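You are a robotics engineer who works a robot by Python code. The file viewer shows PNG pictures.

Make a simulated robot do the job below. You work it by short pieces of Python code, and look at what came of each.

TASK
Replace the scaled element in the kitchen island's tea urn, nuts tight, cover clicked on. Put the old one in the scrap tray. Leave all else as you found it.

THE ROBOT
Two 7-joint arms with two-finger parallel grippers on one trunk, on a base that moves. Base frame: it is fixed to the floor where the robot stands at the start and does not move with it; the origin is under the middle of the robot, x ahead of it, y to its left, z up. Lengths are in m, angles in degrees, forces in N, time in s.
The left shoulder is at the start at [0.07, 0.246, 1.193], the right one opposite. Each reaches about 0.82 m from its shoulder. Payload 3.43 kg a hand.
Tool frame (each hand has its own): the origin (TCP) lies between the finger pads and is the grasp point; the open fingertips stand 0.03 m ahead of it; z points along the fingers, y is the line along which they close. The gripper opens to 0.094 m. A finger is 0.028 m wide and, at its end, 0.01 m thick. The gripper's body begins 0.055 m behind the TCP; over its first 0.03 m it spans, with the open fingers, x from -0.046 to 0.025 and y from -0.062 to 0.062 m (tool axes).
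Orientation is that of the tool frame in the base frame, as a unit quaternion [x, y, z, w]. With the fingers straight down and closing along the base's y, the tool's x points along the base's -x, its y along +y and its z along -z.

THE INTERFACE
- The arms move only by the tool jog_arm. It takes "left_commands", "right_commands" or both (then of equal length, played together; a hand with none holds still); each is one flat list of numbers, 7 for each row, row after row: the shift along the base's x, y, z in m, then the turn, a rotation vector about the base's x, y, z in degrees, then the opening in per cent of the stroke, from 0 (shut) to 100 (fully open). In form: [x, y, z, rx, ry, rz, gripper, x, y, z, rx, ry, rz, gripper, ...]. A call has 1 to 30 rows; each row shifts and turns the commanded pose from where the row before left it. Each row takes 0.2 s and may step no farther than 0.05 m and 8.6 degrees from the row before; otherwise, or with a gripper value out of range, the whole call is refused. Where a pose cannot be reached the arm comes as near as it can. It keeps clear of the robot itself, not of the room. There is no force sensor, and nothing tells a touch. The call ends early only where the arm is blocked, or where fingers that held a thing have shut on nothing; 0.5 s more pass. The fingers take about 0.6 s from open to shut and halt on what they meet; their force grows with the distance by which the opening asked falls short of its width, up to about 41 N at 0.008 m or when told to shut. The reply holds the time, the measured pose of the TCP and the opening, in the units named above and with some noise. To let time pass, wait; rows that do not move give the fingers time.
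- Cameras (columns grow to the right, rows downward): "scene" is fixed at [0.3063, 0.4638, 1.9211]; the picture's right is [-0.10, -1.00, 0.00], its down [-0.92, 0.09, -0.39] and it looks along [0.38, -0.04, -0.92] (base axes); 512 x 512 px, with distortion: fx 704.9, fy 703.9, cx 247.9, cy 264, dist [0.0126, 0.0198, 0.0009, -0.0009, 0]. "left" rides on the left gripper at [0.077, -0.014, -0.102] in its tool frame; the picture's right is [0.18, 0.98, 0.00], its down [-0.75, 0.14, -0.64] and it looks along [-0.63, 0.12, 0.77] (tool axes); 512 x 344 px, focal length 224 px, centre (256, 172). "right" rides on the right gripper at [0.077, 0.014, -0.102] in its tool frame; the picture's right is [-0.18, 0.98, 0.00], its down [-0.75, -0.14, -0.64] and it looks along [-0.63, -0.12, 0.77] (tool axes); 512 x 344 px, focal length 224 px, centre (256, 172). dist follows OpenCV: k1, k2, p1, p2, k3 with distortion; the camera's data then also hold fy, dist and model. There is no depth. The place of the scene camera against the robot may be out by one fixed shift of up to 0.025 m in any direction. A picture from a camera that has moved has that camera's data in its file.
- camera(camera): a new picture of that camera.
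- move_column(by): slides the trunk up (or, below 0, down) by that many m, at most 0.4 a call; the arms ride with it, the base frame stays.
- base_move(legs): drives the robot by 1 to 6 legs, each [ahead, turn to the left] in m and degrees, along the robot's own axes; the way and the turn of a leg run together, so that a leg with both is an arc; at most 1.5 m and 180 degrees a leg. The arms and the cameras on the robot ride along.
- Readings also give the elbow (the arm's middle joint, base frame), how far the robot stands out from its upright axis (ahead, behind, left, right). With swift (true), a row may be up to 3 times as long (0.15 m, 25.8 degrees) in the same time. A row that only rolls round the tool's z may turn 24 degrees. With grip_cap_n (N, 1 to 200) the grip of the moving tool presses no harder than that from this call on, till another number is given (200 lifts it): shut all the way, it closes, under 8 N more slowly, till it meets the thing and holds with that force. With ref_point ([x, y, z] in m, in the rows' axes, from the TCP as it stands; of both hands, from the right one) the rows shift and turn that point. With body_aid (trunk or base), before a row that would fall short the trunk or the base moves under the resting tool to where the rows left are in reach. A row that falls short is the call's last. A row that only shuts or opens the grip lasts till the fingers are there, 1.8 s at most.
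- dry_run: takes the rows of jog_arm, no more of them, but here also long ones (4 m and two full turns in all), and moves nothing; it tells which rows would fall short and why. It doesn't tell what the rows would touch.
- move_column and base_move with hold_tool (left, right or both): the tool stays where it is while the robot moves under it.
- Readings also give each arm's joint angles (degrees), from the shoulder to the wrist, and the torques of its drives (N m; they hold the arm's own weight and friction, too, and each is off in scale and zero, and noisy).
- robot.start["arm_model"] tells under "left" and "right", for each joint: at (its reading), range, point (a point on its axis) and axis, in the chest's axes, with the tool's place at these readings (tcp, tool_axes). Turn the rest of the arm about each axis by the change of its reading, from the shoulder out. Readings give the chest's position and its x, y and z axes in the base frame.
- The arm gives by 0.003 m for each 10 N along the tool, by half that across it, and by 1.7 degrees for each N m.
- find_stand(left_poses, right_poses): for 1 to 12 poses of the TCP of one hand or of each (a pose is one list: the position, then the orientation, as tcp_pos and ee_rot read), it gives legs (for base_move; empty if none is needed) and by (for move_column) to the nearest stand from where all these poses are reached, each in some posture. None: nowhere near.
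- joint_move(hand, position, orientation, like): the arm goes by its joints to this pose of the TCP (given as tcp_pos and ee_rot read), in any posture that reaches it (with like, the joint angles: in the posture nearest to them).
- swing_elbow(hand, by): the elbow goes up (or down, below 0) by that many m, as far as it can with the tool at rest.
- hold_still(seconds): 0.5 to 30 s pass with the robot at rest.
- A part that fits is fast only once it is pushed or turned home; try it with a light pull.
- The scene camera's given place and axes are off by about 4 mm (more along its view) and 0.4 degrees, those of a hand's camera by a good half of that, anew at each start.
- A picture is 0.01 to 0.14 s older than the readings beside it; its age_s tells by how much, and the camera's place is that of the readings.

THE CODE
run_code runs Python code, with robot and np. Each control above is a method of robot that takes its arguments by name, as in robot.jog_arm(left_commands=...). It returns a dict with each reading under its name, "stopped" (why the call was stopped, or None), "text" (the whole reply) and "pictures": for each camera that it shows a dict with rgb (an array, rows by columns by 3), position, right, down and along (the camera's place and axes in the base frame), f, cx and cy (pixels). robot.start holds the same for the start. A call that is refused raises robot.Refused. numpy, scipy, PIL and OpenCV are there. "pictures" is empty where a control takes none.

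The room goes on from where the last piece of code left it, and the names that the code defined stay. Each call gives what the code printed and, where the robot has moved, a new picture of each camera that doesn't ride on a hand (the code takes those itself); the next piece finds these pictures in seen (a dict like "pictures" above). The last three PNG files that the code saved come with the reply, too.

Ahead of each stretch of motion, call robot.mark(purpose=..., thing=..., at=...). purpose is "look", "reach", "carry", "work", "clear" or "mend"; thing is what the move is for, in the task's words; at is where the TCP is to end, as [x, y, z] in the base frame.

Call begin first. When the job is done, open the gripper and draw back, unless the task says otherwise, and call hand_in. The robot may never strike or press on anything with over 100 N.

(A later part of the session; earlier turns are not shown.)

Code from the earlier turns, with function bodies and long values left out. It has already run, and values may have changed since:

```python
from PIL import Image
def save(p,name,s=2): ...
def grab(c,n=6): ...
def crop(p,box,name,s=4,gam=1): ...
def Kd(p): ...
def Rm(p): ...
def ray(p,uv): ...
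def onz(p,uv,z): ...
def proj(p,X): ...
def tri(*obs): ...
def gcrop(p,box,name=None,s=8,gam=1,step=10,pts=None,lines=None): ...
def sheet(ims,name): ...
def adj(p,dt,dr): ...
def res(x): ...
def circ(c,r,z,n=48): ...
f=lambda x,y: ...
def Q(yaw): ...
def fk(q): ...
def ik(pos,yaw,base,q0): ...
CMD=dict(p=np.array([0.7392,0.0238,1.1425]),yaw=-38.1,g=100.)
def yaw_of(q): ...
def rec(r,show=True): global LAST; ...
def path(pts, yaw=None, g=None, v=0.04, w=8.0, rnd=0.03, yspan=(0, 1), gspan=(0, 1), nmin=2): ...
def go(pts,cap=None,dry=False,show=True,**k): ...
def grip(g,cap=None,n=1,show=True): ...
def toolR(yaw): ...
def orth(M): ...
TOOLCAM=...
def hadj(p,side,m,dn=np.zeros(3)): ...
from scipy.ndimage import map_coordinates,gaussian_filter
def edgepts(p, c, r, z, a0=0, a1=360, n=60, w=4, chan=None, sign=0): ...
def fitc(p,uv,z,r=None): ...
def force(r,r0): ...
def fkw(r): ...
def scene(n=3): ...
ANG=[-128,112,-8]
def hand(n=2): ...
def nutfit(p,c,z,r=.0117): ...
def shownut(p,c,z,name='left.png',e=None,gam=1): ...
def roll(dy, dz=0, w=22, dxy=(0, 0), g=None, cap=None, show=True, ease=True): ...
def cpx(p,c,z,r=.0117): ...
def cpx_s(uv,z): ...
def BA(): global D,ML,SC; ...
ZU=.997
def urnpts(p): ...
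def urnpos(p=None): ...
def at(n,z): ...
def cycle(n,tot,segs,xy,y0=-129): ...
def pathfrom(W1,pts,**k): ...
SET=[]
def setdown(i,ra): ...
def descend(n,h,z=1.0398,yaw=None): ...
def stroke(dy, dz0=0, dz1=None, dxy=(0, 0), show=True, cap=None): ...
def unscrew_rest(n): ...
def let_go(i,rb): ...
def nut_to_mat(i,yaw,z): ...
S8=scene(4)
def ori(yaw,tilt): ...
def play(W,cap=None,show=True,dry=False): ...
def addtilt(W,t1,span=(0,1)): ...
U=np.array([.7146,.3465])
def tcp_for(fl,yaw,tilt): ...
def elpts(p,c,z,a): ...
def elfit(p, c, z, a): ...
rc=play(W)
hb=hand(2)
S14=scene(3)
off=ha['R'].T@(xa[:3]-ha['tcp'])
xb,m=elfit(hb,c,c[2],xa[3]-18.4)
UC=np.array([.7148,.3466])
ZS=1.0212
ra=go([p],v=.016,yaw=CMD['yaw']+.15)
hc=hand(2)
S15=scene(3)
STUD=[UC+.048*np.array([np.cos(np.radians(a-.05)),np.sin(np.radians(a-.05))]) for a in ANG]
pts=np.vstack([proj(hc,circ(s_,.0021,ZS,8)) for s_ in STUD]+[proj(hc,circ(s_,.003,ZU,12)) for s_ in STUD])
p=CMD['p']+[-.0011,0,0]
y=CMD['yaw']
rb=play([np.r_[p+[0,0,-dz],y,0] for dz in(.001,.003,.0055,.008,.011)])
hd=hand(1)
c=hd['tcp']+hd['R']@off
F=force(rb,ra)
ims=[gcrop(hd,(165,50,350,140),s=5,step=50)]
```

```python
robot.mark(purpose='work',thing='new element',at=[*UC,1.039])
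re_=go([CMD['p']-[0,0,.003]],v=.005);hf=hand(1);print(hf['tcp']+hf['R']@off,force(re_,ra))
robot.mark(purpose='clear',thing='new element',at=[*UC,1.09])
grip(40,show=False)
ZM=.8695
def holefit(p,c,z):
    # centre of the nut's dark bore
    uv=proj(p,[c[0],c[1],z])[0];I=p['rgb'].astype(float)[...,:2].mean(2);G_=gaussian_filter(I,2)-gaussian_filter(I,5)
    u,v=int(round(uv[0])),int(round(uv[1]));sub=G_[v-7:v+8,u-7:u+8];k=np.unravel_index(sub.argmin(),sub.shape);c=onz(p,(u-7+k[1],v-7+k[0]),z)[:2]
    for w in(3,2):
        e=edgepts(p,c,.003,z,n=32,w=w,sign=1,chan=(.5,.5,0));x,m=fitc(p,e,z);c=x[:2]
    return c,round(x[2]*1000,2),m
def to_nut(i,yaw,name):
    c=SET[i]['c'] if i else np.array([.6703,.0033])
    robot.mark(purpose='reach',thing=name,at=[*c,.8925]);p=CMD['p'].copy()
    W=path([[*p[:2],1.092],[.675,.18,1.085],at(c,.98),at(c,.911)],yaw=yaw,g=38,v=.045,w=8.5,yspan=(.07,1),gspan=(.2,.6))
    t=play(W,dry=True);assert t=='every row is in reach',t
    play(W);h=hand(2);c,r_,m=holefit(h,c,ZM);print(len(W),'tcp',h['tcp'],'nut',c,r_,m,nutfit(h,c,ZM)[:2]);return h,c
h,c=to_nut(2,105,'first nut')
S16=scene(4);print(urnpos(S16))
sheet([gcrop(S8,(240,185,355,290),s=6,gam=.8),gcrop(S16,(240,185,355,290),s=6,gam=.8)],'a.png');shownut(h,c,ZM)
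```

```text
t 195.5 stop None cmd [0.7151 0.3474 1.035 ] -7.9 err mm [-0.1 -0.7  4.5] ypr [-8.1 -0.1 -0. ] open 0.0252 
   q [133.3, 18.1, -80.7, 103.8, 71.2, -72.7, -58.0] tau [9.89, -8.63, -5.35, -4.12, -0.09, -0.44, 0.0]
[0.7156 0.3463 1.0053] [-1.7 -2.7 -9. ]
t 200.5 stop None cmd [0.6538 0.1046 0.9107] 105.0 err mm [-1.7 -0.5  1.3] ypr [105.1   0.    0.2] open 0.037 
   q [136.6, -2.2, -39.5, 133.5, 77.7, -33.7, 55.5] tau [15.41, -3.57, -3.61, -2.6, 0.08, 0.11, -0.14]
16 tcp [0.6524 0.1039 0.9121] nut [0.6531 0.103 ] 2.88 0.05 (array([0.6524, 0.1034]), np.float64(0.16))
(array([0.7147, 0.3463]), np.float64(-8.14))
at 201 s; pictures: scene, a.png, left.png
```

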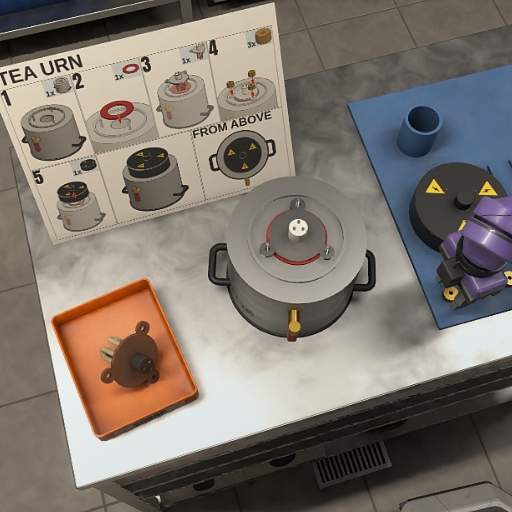

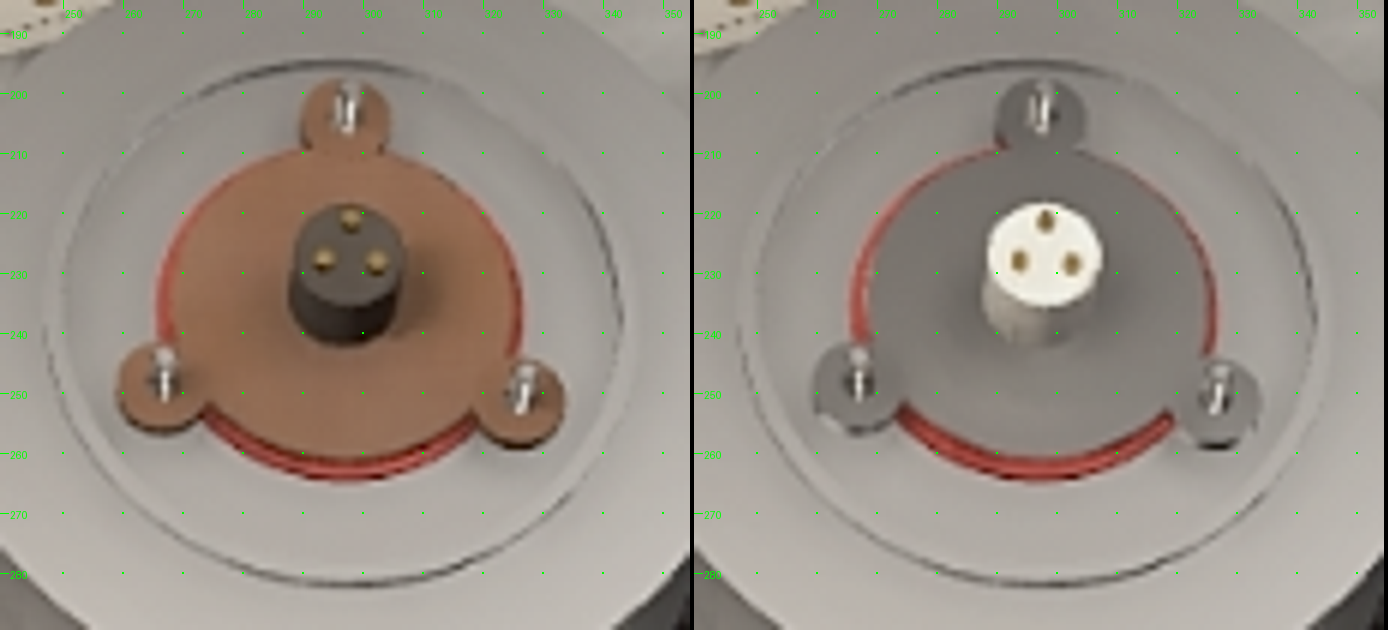

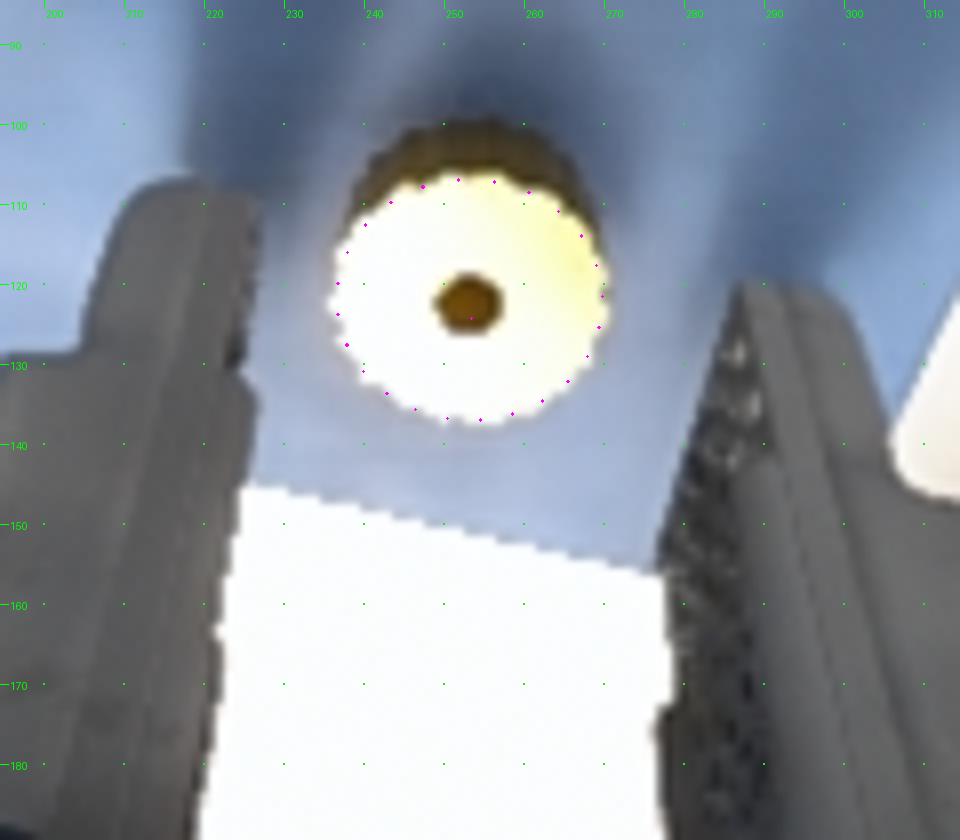

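```python
cs,_,_=nutfit(S16,SET[1]['c'],.87) if False else (None,)*3
ZM=.8705
def pick(h,c,name):
    c,r_,m=holefit(h,c,ZM);p=CMD['p']+np.r_[c,ZM+.0228]-h['tcp']
    go([p],v=.012,g=35,show=False);h=hand(1);c,r_,m=holefit(h,c,ZM);o=h['R'].T@(np.r_[c,ZM]-h['tcp']);print('before grip',(o*1000).round(1))
    d=h['R']@np.r_[o[:2],0];d[2]=0;assert np.abs(d).max()<.003
    W=[np.r_[p+d,CMD['yaw'],33],np.r_[p+d,CMD['yaw'],0]] if abs(o[0])>.0005 else [np.r_[p,CMD['yaw'],0]]
    play(W);h=hand(1);c,r_,m=holefit(h,c,ZM);o=h['R'].T@(np.r_[c,ZM]-h['tcp']);print('in hand',(o*1000).round(1),r_,m)
    assert LAST['left_opening']>.02
    return h,o
def to_stud(k,o,yaw,name):
    robot.mark(purpose='carry',thing=name,at=[*STUD[k],1.046]);p=CMD['p'].copy()
    n=STUD[k]-(toolR(yaw)@o)[:2]
    W=path([[*p[:2],.98],[.68,.18,1.09],at(n,1.095),at(n,1.083)],yaw=yaw,v=.045,w=8.5,yspan=(.04,.98))
    t=play(W,dry=True);assert t=='every row is in reach',t
    r=play(W);h=hand(2);print(len(W),h['alt']);return r,h
def studpts(p):return np.vstack([proj(p,circ(s_,r,z,n)) for s_ in STUD for r,z,n in[(.0021,ZS,8),(.0109,1.0056,20)]]+[proj(p,circ(UC,.013,1.029,24))])
hp,o=pick(h,c,'first nut')
BIAS=np.array([-.0008,-.001,.0015])
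ra,h=to_stud(2,o,205,'first nut')
gcrop(h,(150,20,360,200),'left.png',s=5,step=50,pts=studpts(h))
```

```text
before grip [-0.9  0.6 22.7]
t 202.2 stop None cmd [0.6539 0.104  0.8919] 105.0 err mm [-0.8 -1.5  1.5] ypr [105.1   0.    0.2] open 0.0224 
   q [134.5, 1.3, -37.3, 132.0, 79.9, -29.9, 51.4] tau [15.63, -3.81, -3.98, -2.81, -0.08, 0.02, -0.09]
in hand [-1.   0.2 22.6] 2.86 0.02
t 205.8 stop None cmd [0.7639 0.3414 1.0815] 205.0 err mm [-0.2 -2.2  2.4] ypr [-155.    0.   -0.] open 0.0224 
   q [137.0, 18.9, -79.4, 92.5, 65.4, -79.6, 168.8] tau [11.69, -11.2, -6.53, -7.31, -0.03, -0.04, -0.08]
15 [[0.7632 0.3392 1.0833]
 [0.7637 0.3392 1.0839]
 [0.7641 0.3395 1.0831]]
at 206 s; pictures: scene, left.png
```

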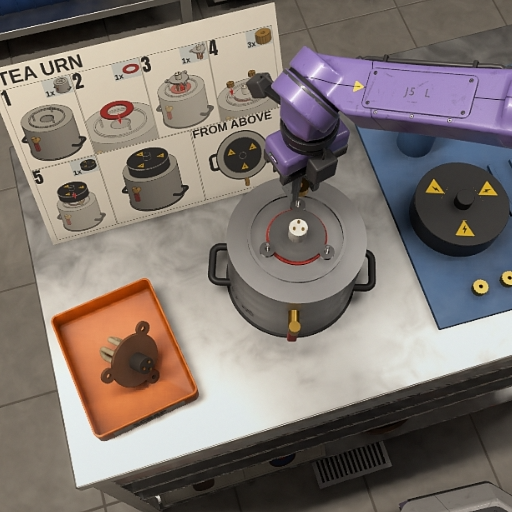

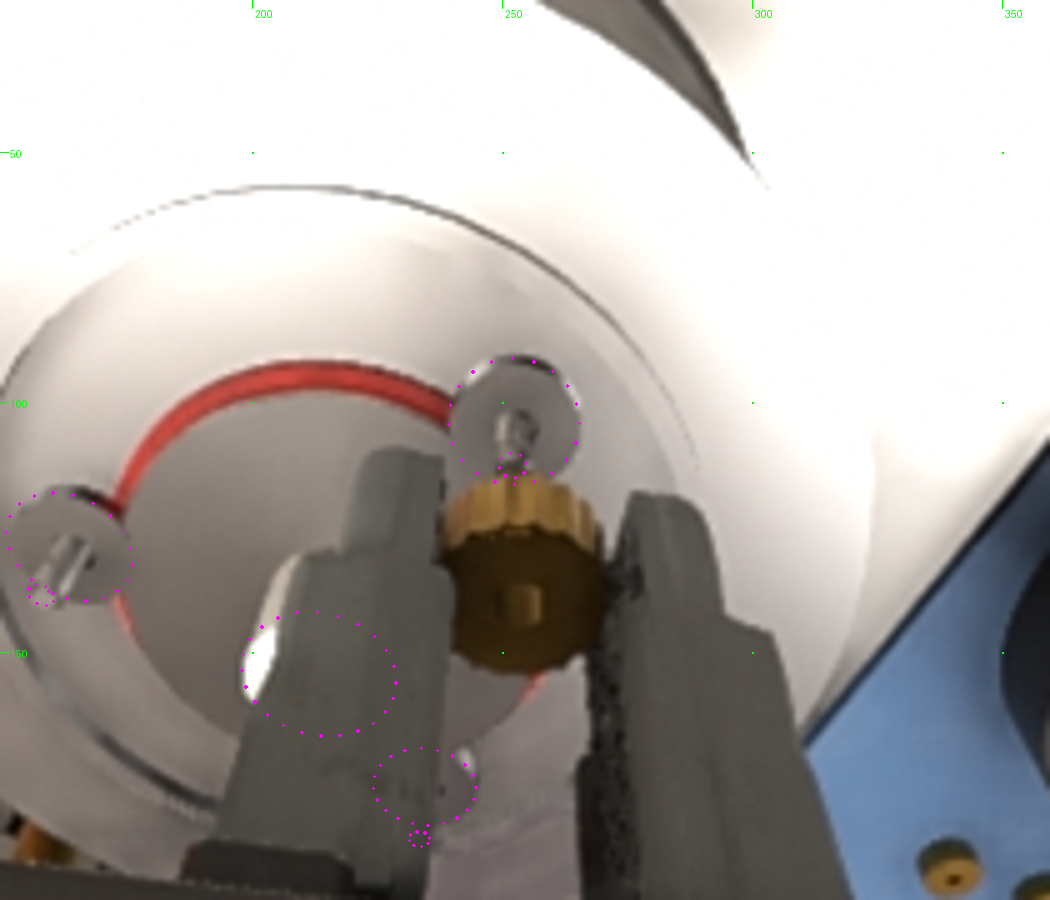

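```python
def nutpos(h,o):return h['tcp']+h['R']@(o+[0,0,.012])
p=CMD['p']+np.r_[STUD[2],ZS+.003]-nutpos(h,o)
ra=go([p],v=.012,yaw=203);h=hand(2);S17=scene(3);print(h['alt'],(nutpos(h,o)-np.r_[STUD[2],ZS])*1000)
gcrop(h,(125,70,295,180),'left.png',s=8,step=10,pts=studpts(h))
```

```text
t 207.1 stop None cmd [0.7636 0.3426 1.0569] 203.0 err mm [-1.4 -1.8  1.7] ypr [-156.8    0.2   -0.2] open 0.0224 
   q [134.9, 20.3, -77.8, 93.4, 66.5, -76.5, 164.5] tau [11.75, -11.12, -6.87, -6.48, -0.01, 0.15, -0.14]
[[0.7627 0.3402 1.0594]
 [0.7622 0.3408 1.0586]
 [0.7622 0.3414 1.0576]] [-0.7438  0.1398  3.0786]
at 207 s; pictures: scene, left.png
```

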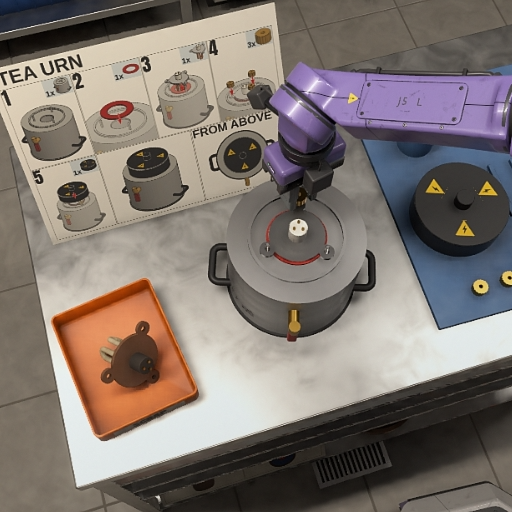

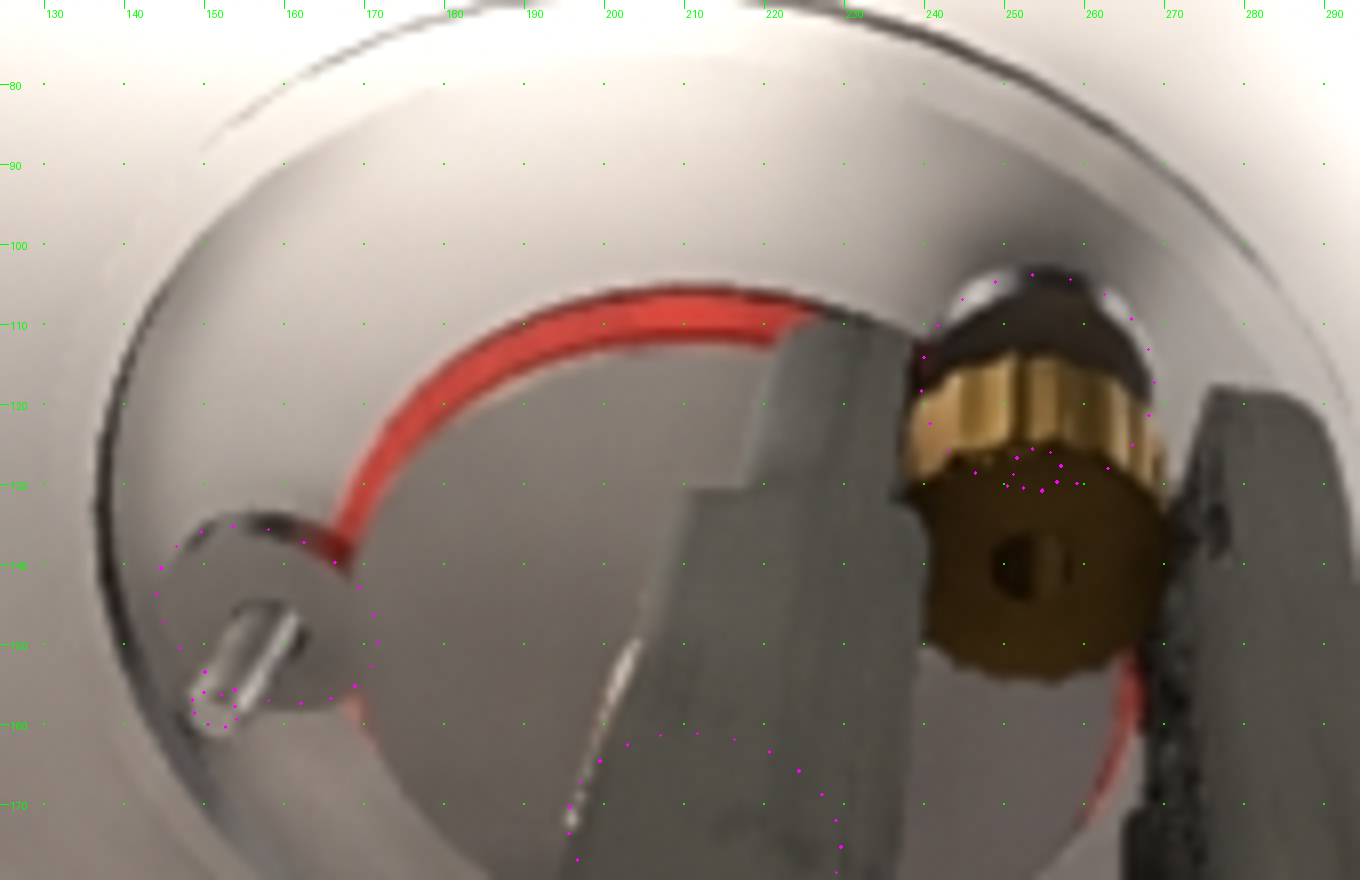

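```python
def insert(h,ra,o,dxy=(0,0)):
    p=CMD['p']+[dxy[0],dxy[1],0];y=CMD['yaw'];zt=ZS-.005+.012+o[2];dz=h['tcp'][2]-zt
    rb=play([np.r_[p-[0,0,dz*f],y,0] for f in(.15,.4,.7,1)]);h1=hand(1);F=force(rb,ra);print('in by',round((ZS-nutpos(h1,o)[2])*1000,1),F,h1['tcp'])
    if h1['tcp'][2]>zt+.002 or F[2]<-6:return False,[h1]
    rc=go([CMD['p']+[0,0,1.0222+o[2]-.002-h1['tcp'][2]]],v=.004);h2=hand(1);print('in by',round((ZS-nutpos(h2,o)[2])*1000,1),force(rc,ra),h2['tcp'])
    return True,[h1,h2]
ok,hs=insert(h,ra,o,(0,-.0003));print(ok)
sheet([gcrop(q,(230,100,280,160),s=9,gam=.6) for q in hs],'a.png')
```

```text
t 208.2 stop None cmd [0.7636 0.3423 1.0488] 203.0 err mm [-0.3 -2.3  3.1] ypr [-156.8    0.2   -0.2] open 0.0224 
   q [134.4, 20.7, -77.1, 93.6, 66.6, -75.5, 164.0] tau [11.67, -10.84, -6.6, -6.82, 0.09, 0.23, -0.19]
in by 3.7 [ 0.8  0.1 -0.7] [0.7633 0.3398 1.0521]
t 209.3 stop None cmd [0.7636 0.3423 1.0395] 203.0 err mm [-2.3 -2.4  5.7] ypr [-156.8    0.2   -0.2] open 0.0225 
   q [133.9, 21.3, -76.5, 93.7, 66.6, -74.4, 163.4] tau [10.0, -8.5, -5.18, -5.54, -0.03, 0.2, -0.1]
in by 11.0 [ 0.6  0.7 -7.5] [0.7627 0.3405 1.0448]
True
at 209 s; pictures: scene, a.png
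```

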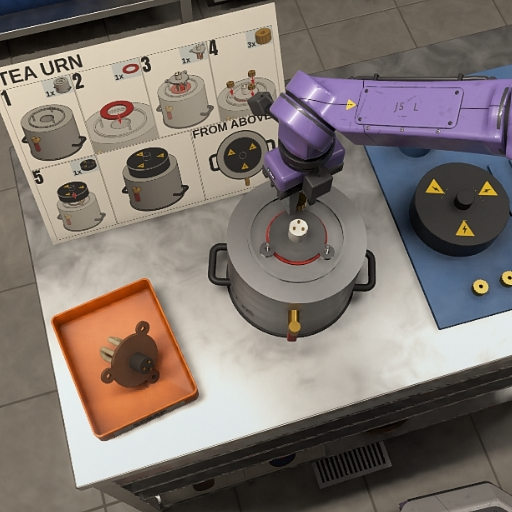

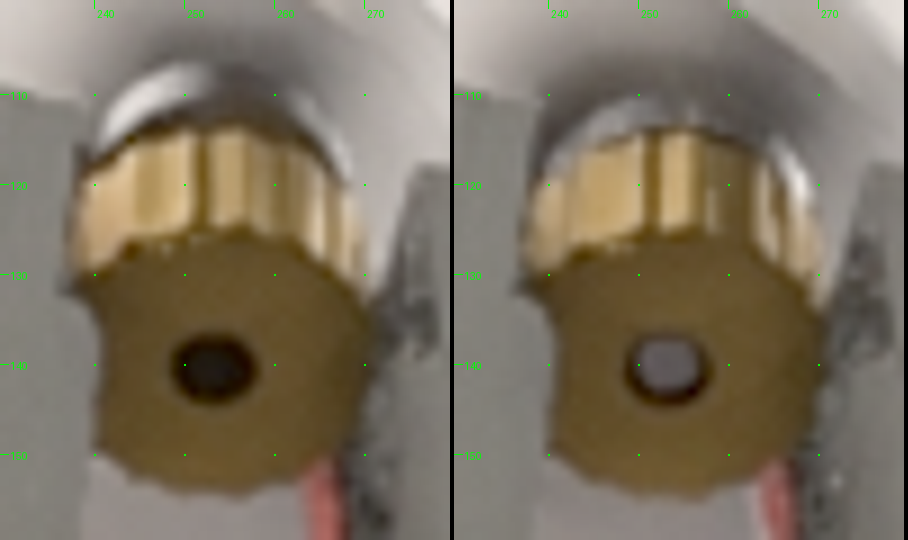

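```python
def first_stroke(o,y1):
    y0=CMD['yaw'];c=CMD['p']+toolR(y0)@np.r_[o[:2],0]
    W=path([CMD['p']+[0,0,.0003]],yaw=y1,w=23.5)
    for w in W:w[:2]=(c-toolR(w[3])@np.r_[o[:2],0])[:2]
    t=play(W,dry=True);assert t=='every row is in reach',t
    play(W);h=hand(1);print('nut at',h['tcp']+h['R']@o);return c,h
robot.mark(purpose='work',thing='first nut',at=[*STUD[2],1.041])
cc,h1=first_stroke(o,-132);print(cc)
xy=np.array([.7627,.3412])
h2=stroke(-285,dz0=1.0424-CMD['p'][2],dxy=xy-CMD['p'][:2])
sheet([gcrop(q,(230,100,280,160),s=9,gam=.6) for q in (hs[1],h1,h2)],'a.png');print(urnpos())
```

```text
t 213.0 stop None cmd [0.7634 0.3426 1.0398] -132.0 err mm [-0.8 -2.3  3.7] ypr [-131.7    0.    -0. ] open 0.0224 
   q [161.2, 29.7, -66.9, 93.8, 24.6, -61.3, -151.9] tau [8.06, -14.33, -0.69, -8.49, -0.01, 0.66, -0.13]
nut at [0.7624 0.34   1.021 ]
[0.7628 0.3418 1.0395]
t 220.4 stop None cmd [0.7627 0.3412 1.0416] -132.0 err mm [-1.1 -1.1  2.6] ypr [-131.9   -0.     0.3] open 0.022 
   q [160.6, 29.0, -67.1, 94.4, 25.6, -60.9, -153.2] tau [8.2, -14.81, -2.08, -7.13, -0.24, -0.16, -0.12]
  tcp [0.7624 0.3399 1.044 ] lag -2.4
(array([0.7148, 0.3463]), np.float64(-8.14))
at 220 s; pictures: scene, a.png
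```

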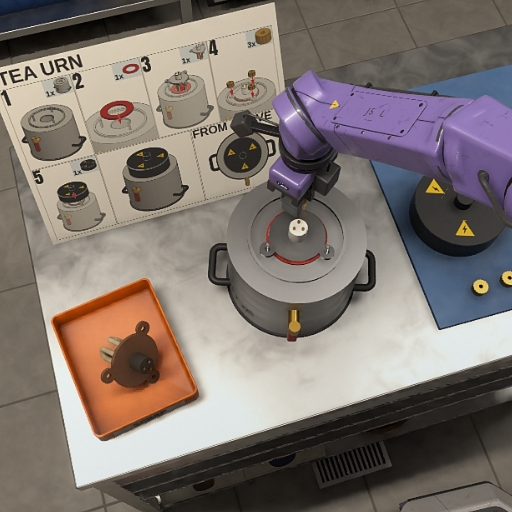

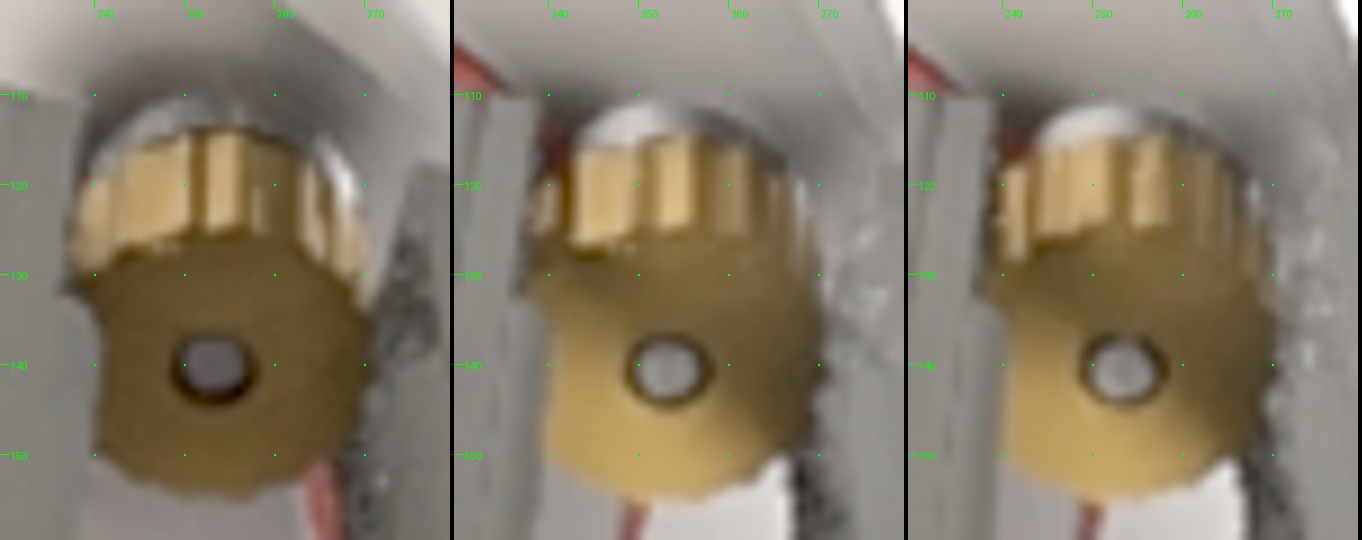

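```python
h3=stroke(-285,dz0=-.0003);h4=stroke(-285,dz0=-.0003);TOT=1190
def last_stroke(back,fwd,dz0=-.0004):
    p=CMD['p'].copy();y=CMD['yaw'];p1=p+[0,0,dz0]
    W=pathfrom([np.r_[p,y,33]],[p1],yaw=y+back,w=23.6)
    W=pathfrom(np.vstack([W,np.r_[p1,y+back,0]]),[p1-[0,0,fwd/360*.001]],yaw=y+back-fwd,w=23.6)
    r=play(W);h=hand(1);print('  tcp',h['tcp']);return h
h5=last_stroke(320,190);TOT+=190;hs=[h3,h4,h5]
for i in range(6):
    if abs(LAST['left_joint torques'][6]+.07)>.3:break
    play([np.r_[CMD['p'],CMD['yaw']-20,0]]);TOT+=20;print(TOT);hs.append(hand(1))
sheet([gcrop(q,(230,100,280,160),s=6,gam=.6) for q in hs[-6:]],'a.png');print(urnpos())
```

```text
t 227.8 stop None cmd [0.7627 0.3412 1.0405] -132.0 err mm [ 0.3 -0.8  2.7] ypr [-132.1   -0.2    0.2] open 0.022 
   q [159.1, 28.6, -67.4, 94.4, 27.9, -60.9, -154.7] tau [9.16, -14.79, -0.56, -7.25, 0.06, -0.33, -0.18]
  tcp [0.7628 0.34   1.0429] lag -2.4
t 235.2 stop None cmd [0.7627 0.3412 1.0394] -132.0 err mm [-0.1 -2.1  1.8] ypr [-131.9   -0.1    0.3] open 0.022 
   q [158.0, 28.4, -67.6, 94.4, 29.3, -61.0, -155.5] tau [8.72, -15.12, -1.05, -7.45, -0.09, -0.37, -0.14]
  tcp [0.7625 0.3395 1.0413] lag -1.9
t 242.0 stop None cmd [0.7627 0.3412 1.0385] -2.0 err mm [-0.1 -2.4  2.6] ypr [-2.1 -0.   0.1] open 0.0223 
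   q [136.6, 21.9, -75.1, 94.4, 62.6, -71.4, -41.3] tau [11.54, -11.02, -7.11, -5.01, -0.38, -0.21, -0.11]
  tcp [0.7618 0.3396 1.0409]
t 242.8 stop None cmd [0.7627 0.3412 1.0385] -22.0 err mm [-0.1 -2.6  2.6] ypr [-21.9   0.   -0. ] open 0.0223 
   q [138.8, 22.4, -74.3, 94.4, 59.5, -69.9, -60.1] tau [11.63, -10.5, -5.96, -5.58, -0.4, -0.38, -0.12]
1400
t 243.6 stop None cmd [0.7627 0.3412 1.0385] -42.0 err mm [-1.  -1.4  1.6] ypr [-41.8  -0.1   0.1] open 0.0223 
   q [142.2, 23.2, -73.0, 94.5, 54.5, -67.7, -78.2] tau [10.75, -11.51, -5.99, -5.83, -0.49, -0.66, -0.14]
1420
t 244.4 stop None cmd [0.7627 0.3412 1.0385] -62.0 err mm [-1.1 -1.5  1.6] ypr [-61.8  -0.1  -0.1] open 0.0223 
   q [144.5, 23.9, -72.1, 94.5, 50.9, -66.3, -96.8] tau [10.72, -11.93, -5.3, -5.67, -0.44, -0.3, -0.18]
1440
t 245.2 stop None cmd [0.7627 0.3412 1.0385] -82.0 err mm [-1.2 -1.5  1.5] ypr [-81.5  -0.2   0. ] open 0.0223 
   q [147.4, 24.8, -71.1, 94.6, 46.4, -64.8, -114.5] tau [10.19, -12.05, -4.47, -6.43, -0.57, -0.64, -0.47]
1460
(array([0.7148, 0.3461]), np.float64(-8.24))
at 245 s; pictures: scene, a.png
```

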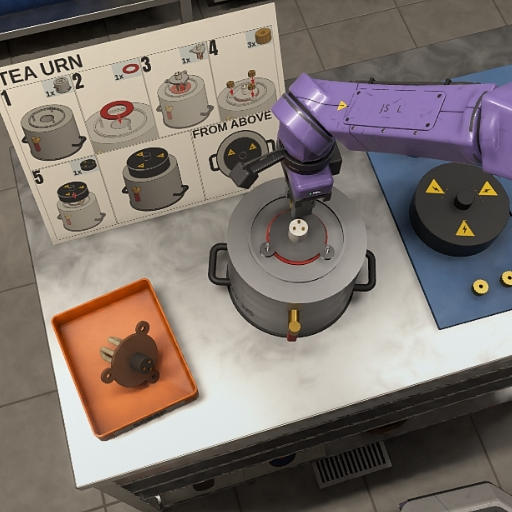

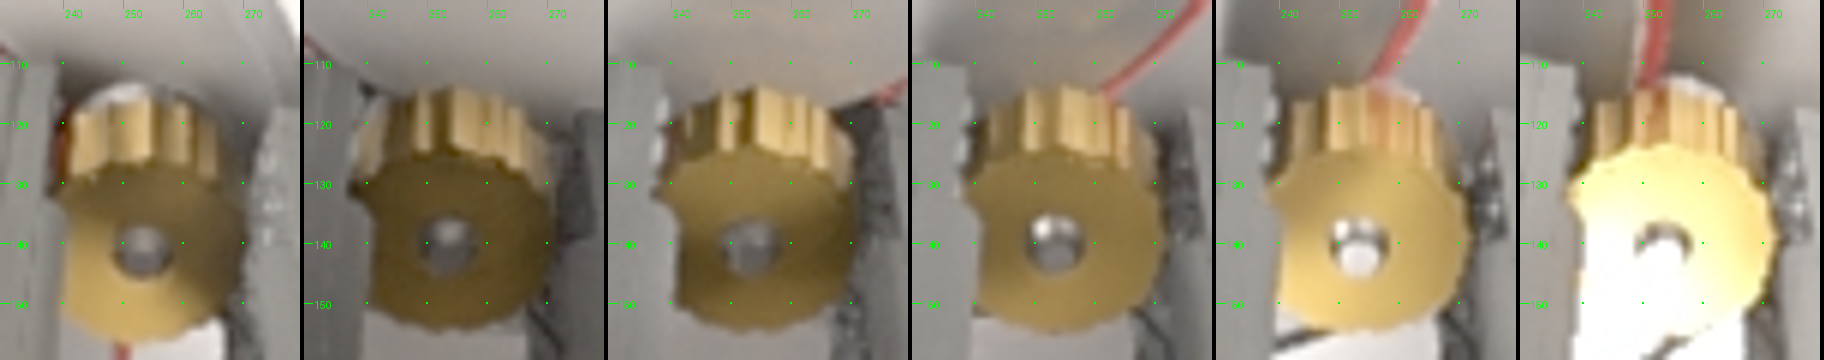

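```python
play([np.r_[CMD['p'],CMD['yaw']-9,0]]);TOT+=9;hs.append(hand(2))
def unwrap(p,z):
    # the nut's side and rim, unrolled in the tool frame
    I=p['rgb'].astype(float);tc=adj(TOOLCAM,ML[:3],ML[3:]);a=np.radians(np.arange(-60,60,.25));rows=[]
    for zz in np.arange(z-.002,z+.015,.00012):
        uv=proj(tc,np.c_[.0117*np.cos(a),.0117*np.sin(a),np.full(len(a),zz)]);rows.append(np.stack([map_coordinates(I[...,k],[uv[:,1],uv[:,0]],order=1) for k in range(3)],-1))
    return np.array(rows)
Image.fromarray(np.clip(np.vstack([unwrap(q,.0228) for q in hs[-5:]]),0,255).astype(np.uint8)).resize((960,1000)).save('b.png')
sheet([gcrop(q,(230,100,280,160),s=9,gam=1) for q in hs[-4:]],'a.png');print(urnpos())
```

```text
t 246.0 stop None cmd [0.7627 0.3412 1.0385] -91.0 err mm [-1.2 -1.5  1.5] ypr [-90.2   0.   -0. ] open 0.0223 
   q [149.1, 25.4, -70.4, 94.5, 43.6, -64.0, -121.8] tau [9.8, -12.64, -4.03, -6.14, -0.59, -0.74, -0.66]
(array([0.7148, 0.3461]), np.float64(-8.25))
at 246 s; pictures: scene, b.png, a.png
```

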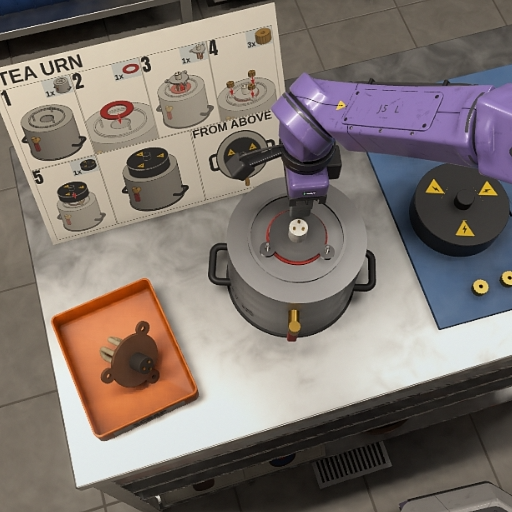

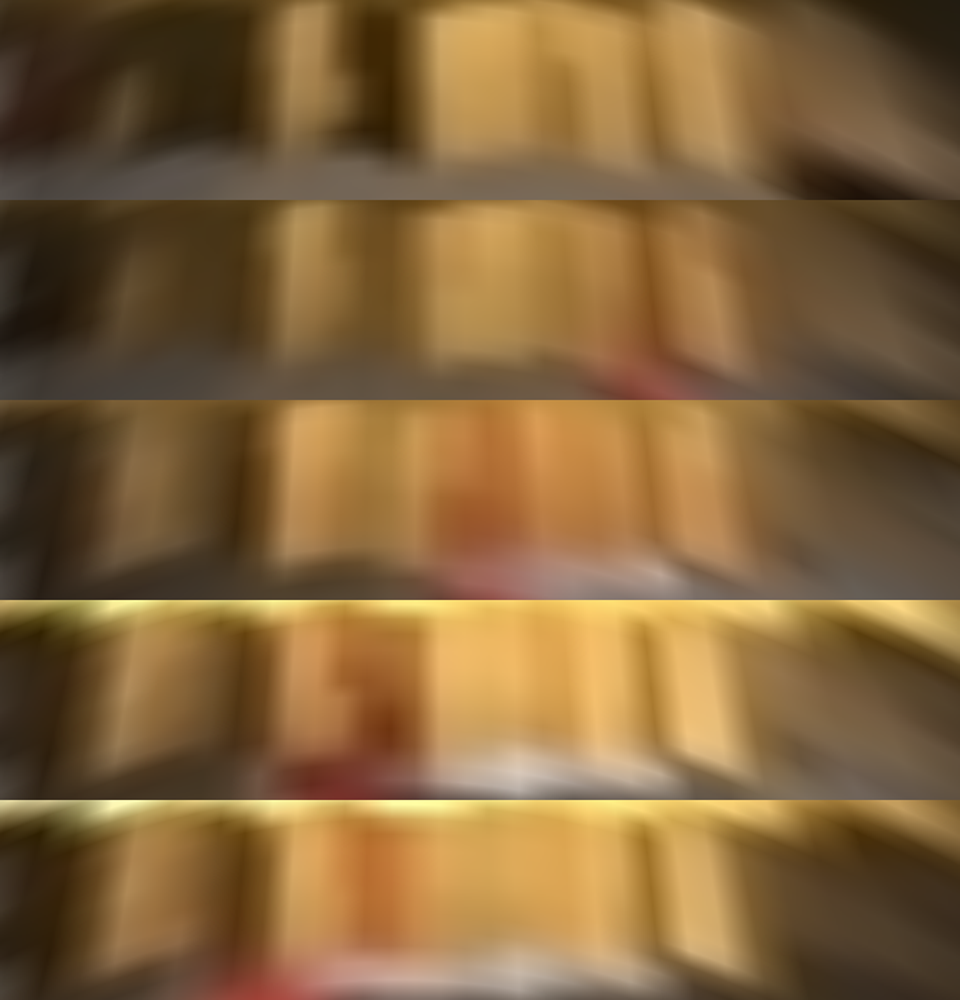

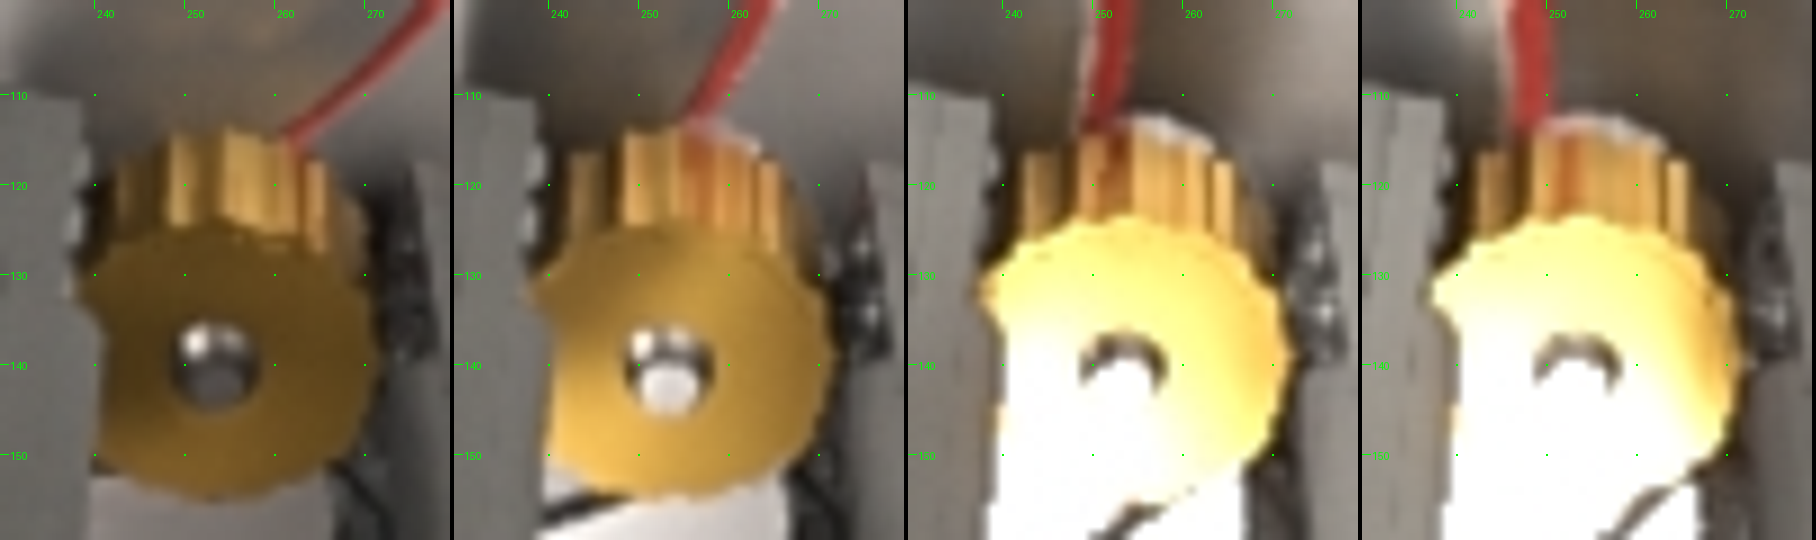

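```python
play([np.r_[CMD['p'],CMD['yaw']-11,0]]);TOT+=11;hs.append(hand(2))
Image.fromarray(np.clip(np.vstack([unwrap(q,.0228) for q in hs[-3:]]),0,255).astype(np.uint8)).resize((960,600)).save('b.png')
print(urnpos())
```

```text
t 246.7 stop None cmd [0.7627 0.3412 1.0385] -102.0 err mm [-1.3 -0.9  1.5] ypr [-101.    0.   -0.] open 0.0223 
   q [151.4, 26.1, -69.7, 94.6, 40.0, -63.0, -130.8] tau [9.72, -13.54, -3.55, -6.12, -0.52, -0.77, -0.69]
(array([0.7148, 0.3461]), np.float64(-8.23))
at 247 s; pictures: scene, b.png
```

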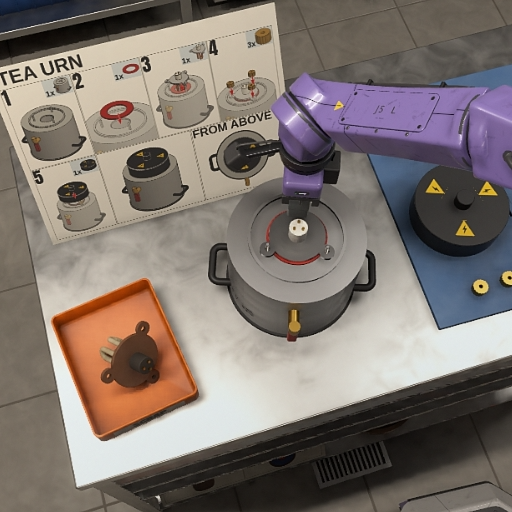

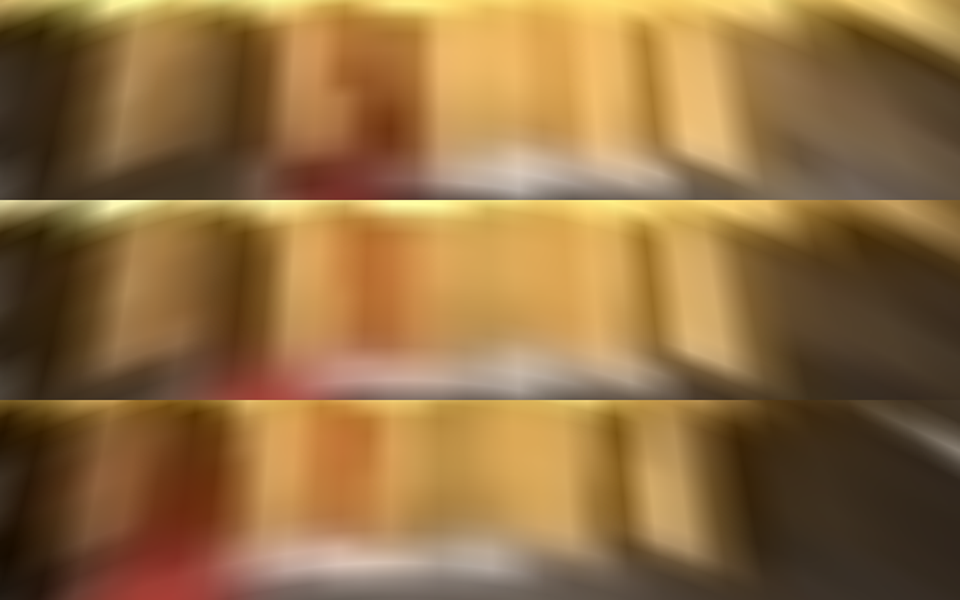

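```python
robot.mark(purpose='clear',thing='first nut',at=[*STUD[2],1.09]);grip(35,show=False)
BIAS=np.array([-.0012,-.001,.0014])
h,c=to_nut(1,55,'second nut')
hp,o=pick(h,c,'second nut')
BIAS=np.array([-.0008,-.0015,.0018])
ra,h=to_stud(1,o,210,'second nut');print((nutpos(h,o)-np.r_[STUD[1],ZS])*1000)
gcrop(h,(150,20,360,200),'left.png',s=6,step=50,pts=studpts(h))
```

```text
t 252.4 stop None cmd [0.6613 0.0547 0.9096] 55.0 err mm [-0.7 -1.1  2.3] ypr [55.  -0.2  0.2] open 0.0353 
   q [137.8, -6.3, -32.0, 131.2, 72.1, -32.4, 18.9] tau [16.6, -2.34, -3.69, -2.67, 0.03, 0.04, -0.15]
22 tcp [0.6605 0.0536 0.912 ] nut [0.66   0.0528] 2.87 0.04 (array([0.66  , 0.0528]), np.float64(0.15))
before grip [ 0.5 -0.6 22.2]
t 254.4 stop None cmd [0.6609 0.0531 0.8909] 55.0 err mm [-1.5 -0.1  2.2] ypr [55.  -0.2  0.2] open 0.022 
   q [135.0, -3.9, -30.3, 130.0, 75.1, -29.2, 14.8] tau [16.5, -2.77, -3.73, -2.8, -0.06, 0.0, -0.15]
in hand [-0.4  0.2 22.8] 2.99 0.01
t 259.4 stop None cmd [0.6979 0.393  1.0812] 210.0 err mm [-1.8 -0.9  2.2] ypr [-149.7    0.3   -0.2] open 0.022 
   q [139.2, 21.9, -88.7, 98.5, 67.1, -79.0, 160.9] tau [7.89, -12.14, -6.84, -6.81, -0.01, 0.1, -0.11]
22 [[0.696  0.3922 1.0842]
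 [0.6961 0.3921 1.0834]
 [0.6964 0.3925 1.0838]]
[-1.0561  0.5554 27.9661]
at 259 s; pictures: scene, left.png
```

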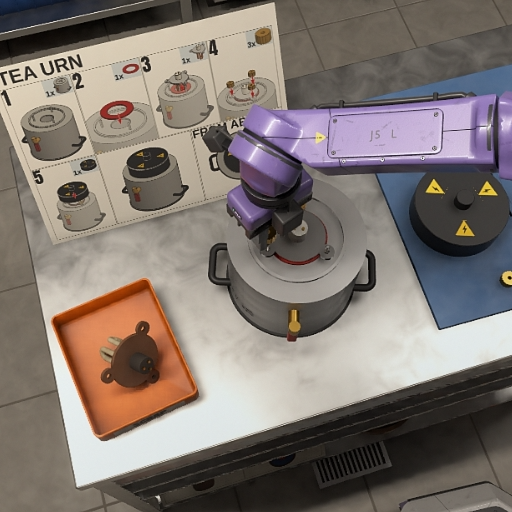

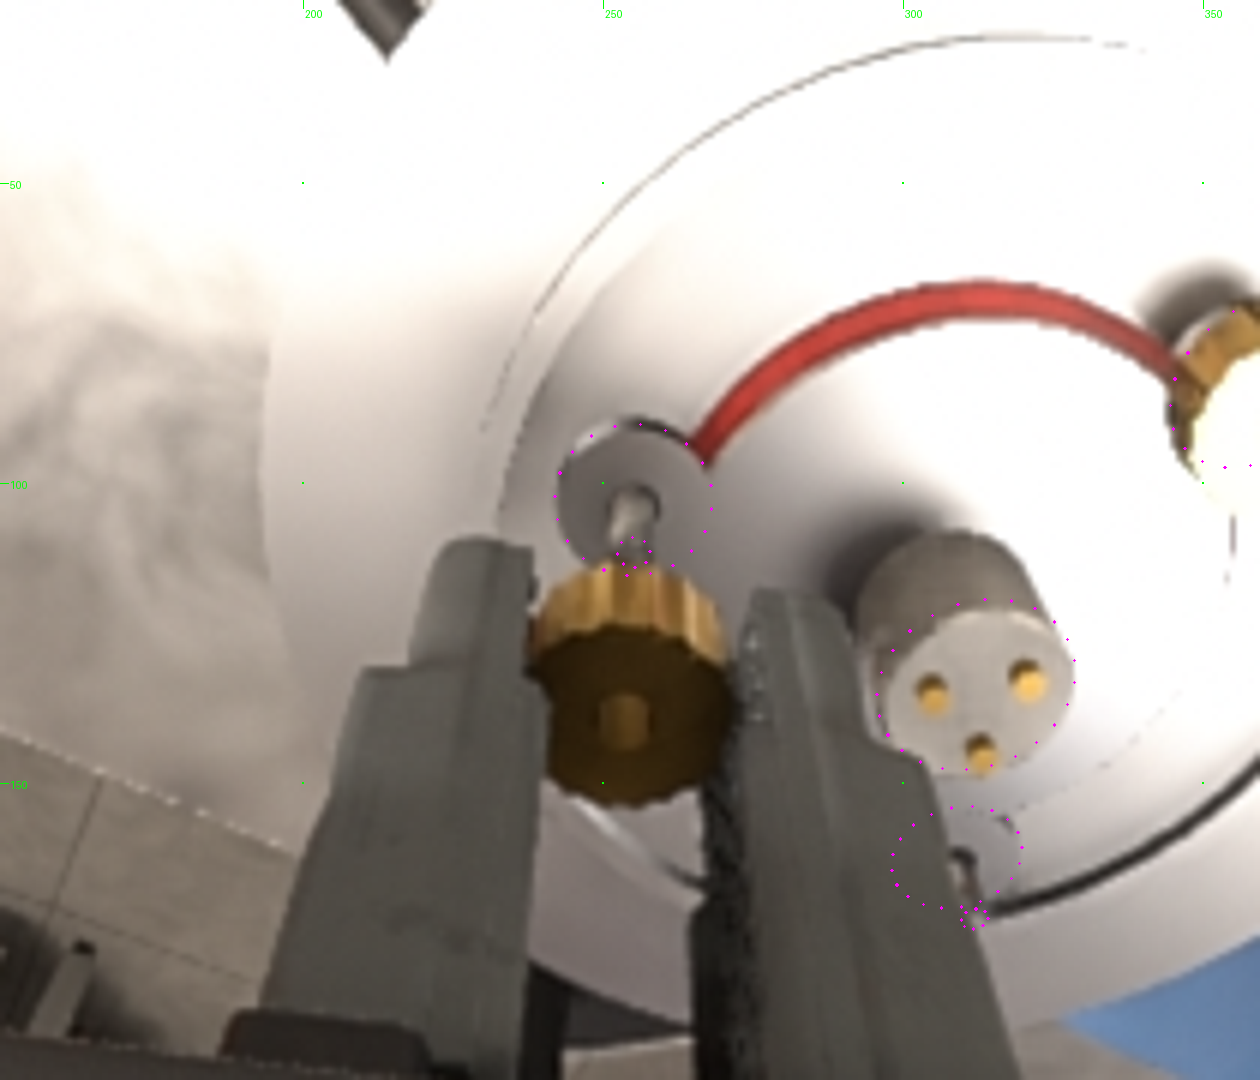

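```python
def blockfit(h):
    c=UC
    for w in(3,2):c,m=fitc(h,edgepts(h,c,.013,1.0297,n=48,w=w),1.0297,.013)
    return c[:2],m
b0,m=blockfit(h);print(b0,m)
st=STUD[1]+[-.0004,-.00025]
p=CMD['p']+np.r_[st,ZS+.003]-nutpos(h,o)
ra=go([p],v=.012);h=hand(2);b1,m=blockfit(h);print(h['alt'],b1,m,(nutpos(h,o)-np.r_[st,ZS])*1000,(nutpos(h,o)-np.r_[st+b1-b0,ZS])*1000)
gcrop(h,(220,70,390,185),'left.png',s=8,step=10,pts=studpts(h))
```

```text
[0.7146 0.3454] 0.59
t 260.5 stop None cmd [0.6985 0.3922 1.0562] 210.0 err mm [-1.2 -0.1  2.8] ypr [-149.9    0.2   -0.3] open 0.022 
   q [137.9, 23.8, -86.3, 99.3, 67.4, -75.1, 158.7] tau [7.86, -12.08, -7.11, -6.16, -0.04, 0.13, -0.16]
[[0.6968 0.3924 1.0584]
 [0.6973 0.3921 1.059 ]
 [0.6993 0.3936 1.0578]] [0.7141 0.3458] 0.26 [0.6151 1.2251 2.4003] [1.1291 0.8592 2.4003]
at 261 s; pictures: scene, left.png
```

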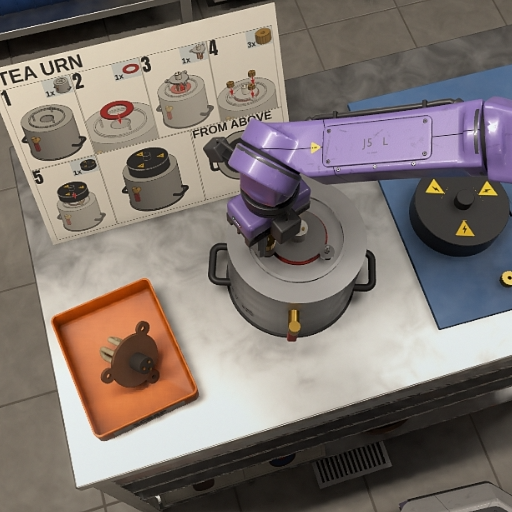

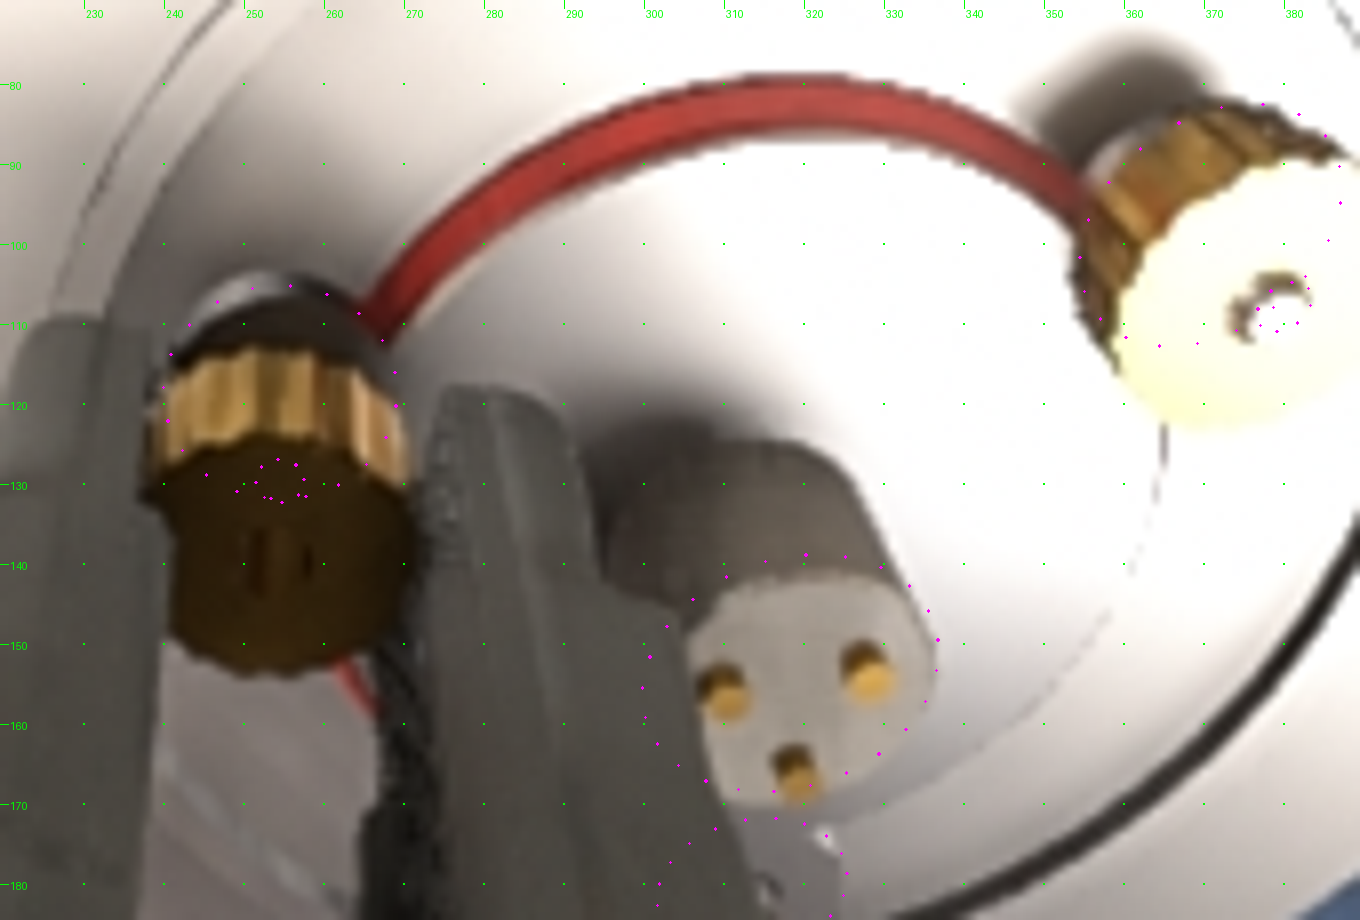

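```python
ok,hs=insert(h,ra,o,(-.0009,-.0012));print(ok)
sheet([gcrop(q,(230,100,280,160),s=9,gam=.6) for q in hs],'a.png')
```

```text
t 261.7 stop None cmd [0.6976 0.391  1.0488] 210.0 err mm [-1.5 -0.1  2. ] ypr [-149.9    0.2   -0.2] open 0.022 
   q [137.5, 23.9, -85.5, 100.0, 67.5, -73.9, 158.0] tau [8.48, -11.91, -6.31, -6.14, 0.08, 0.07, -0.13]
in by 5.0 [ 0.7 -1.1 -1.1] [0.6963 0.3904 1.051 ]
t 262.7 stop None cmd [0.6976 0.391  1.0409] 210.0 err mm [-0.9  0.7  3.9] ypr [-149.7    0.3   -0.1] open 0.022 
   q [137.2, 24.5, -84.9, 100.0, 67.6, -72.9, 157.5] tau [9.6, -12.09, -5.37, -5.22, 0.16, -0.37, -0.14]
in by 10.9 [ 0.  -4.3 -1.4] [0.6969 0.391  1.045 ]
True
at 263 s; pictures: scene, a.png
```

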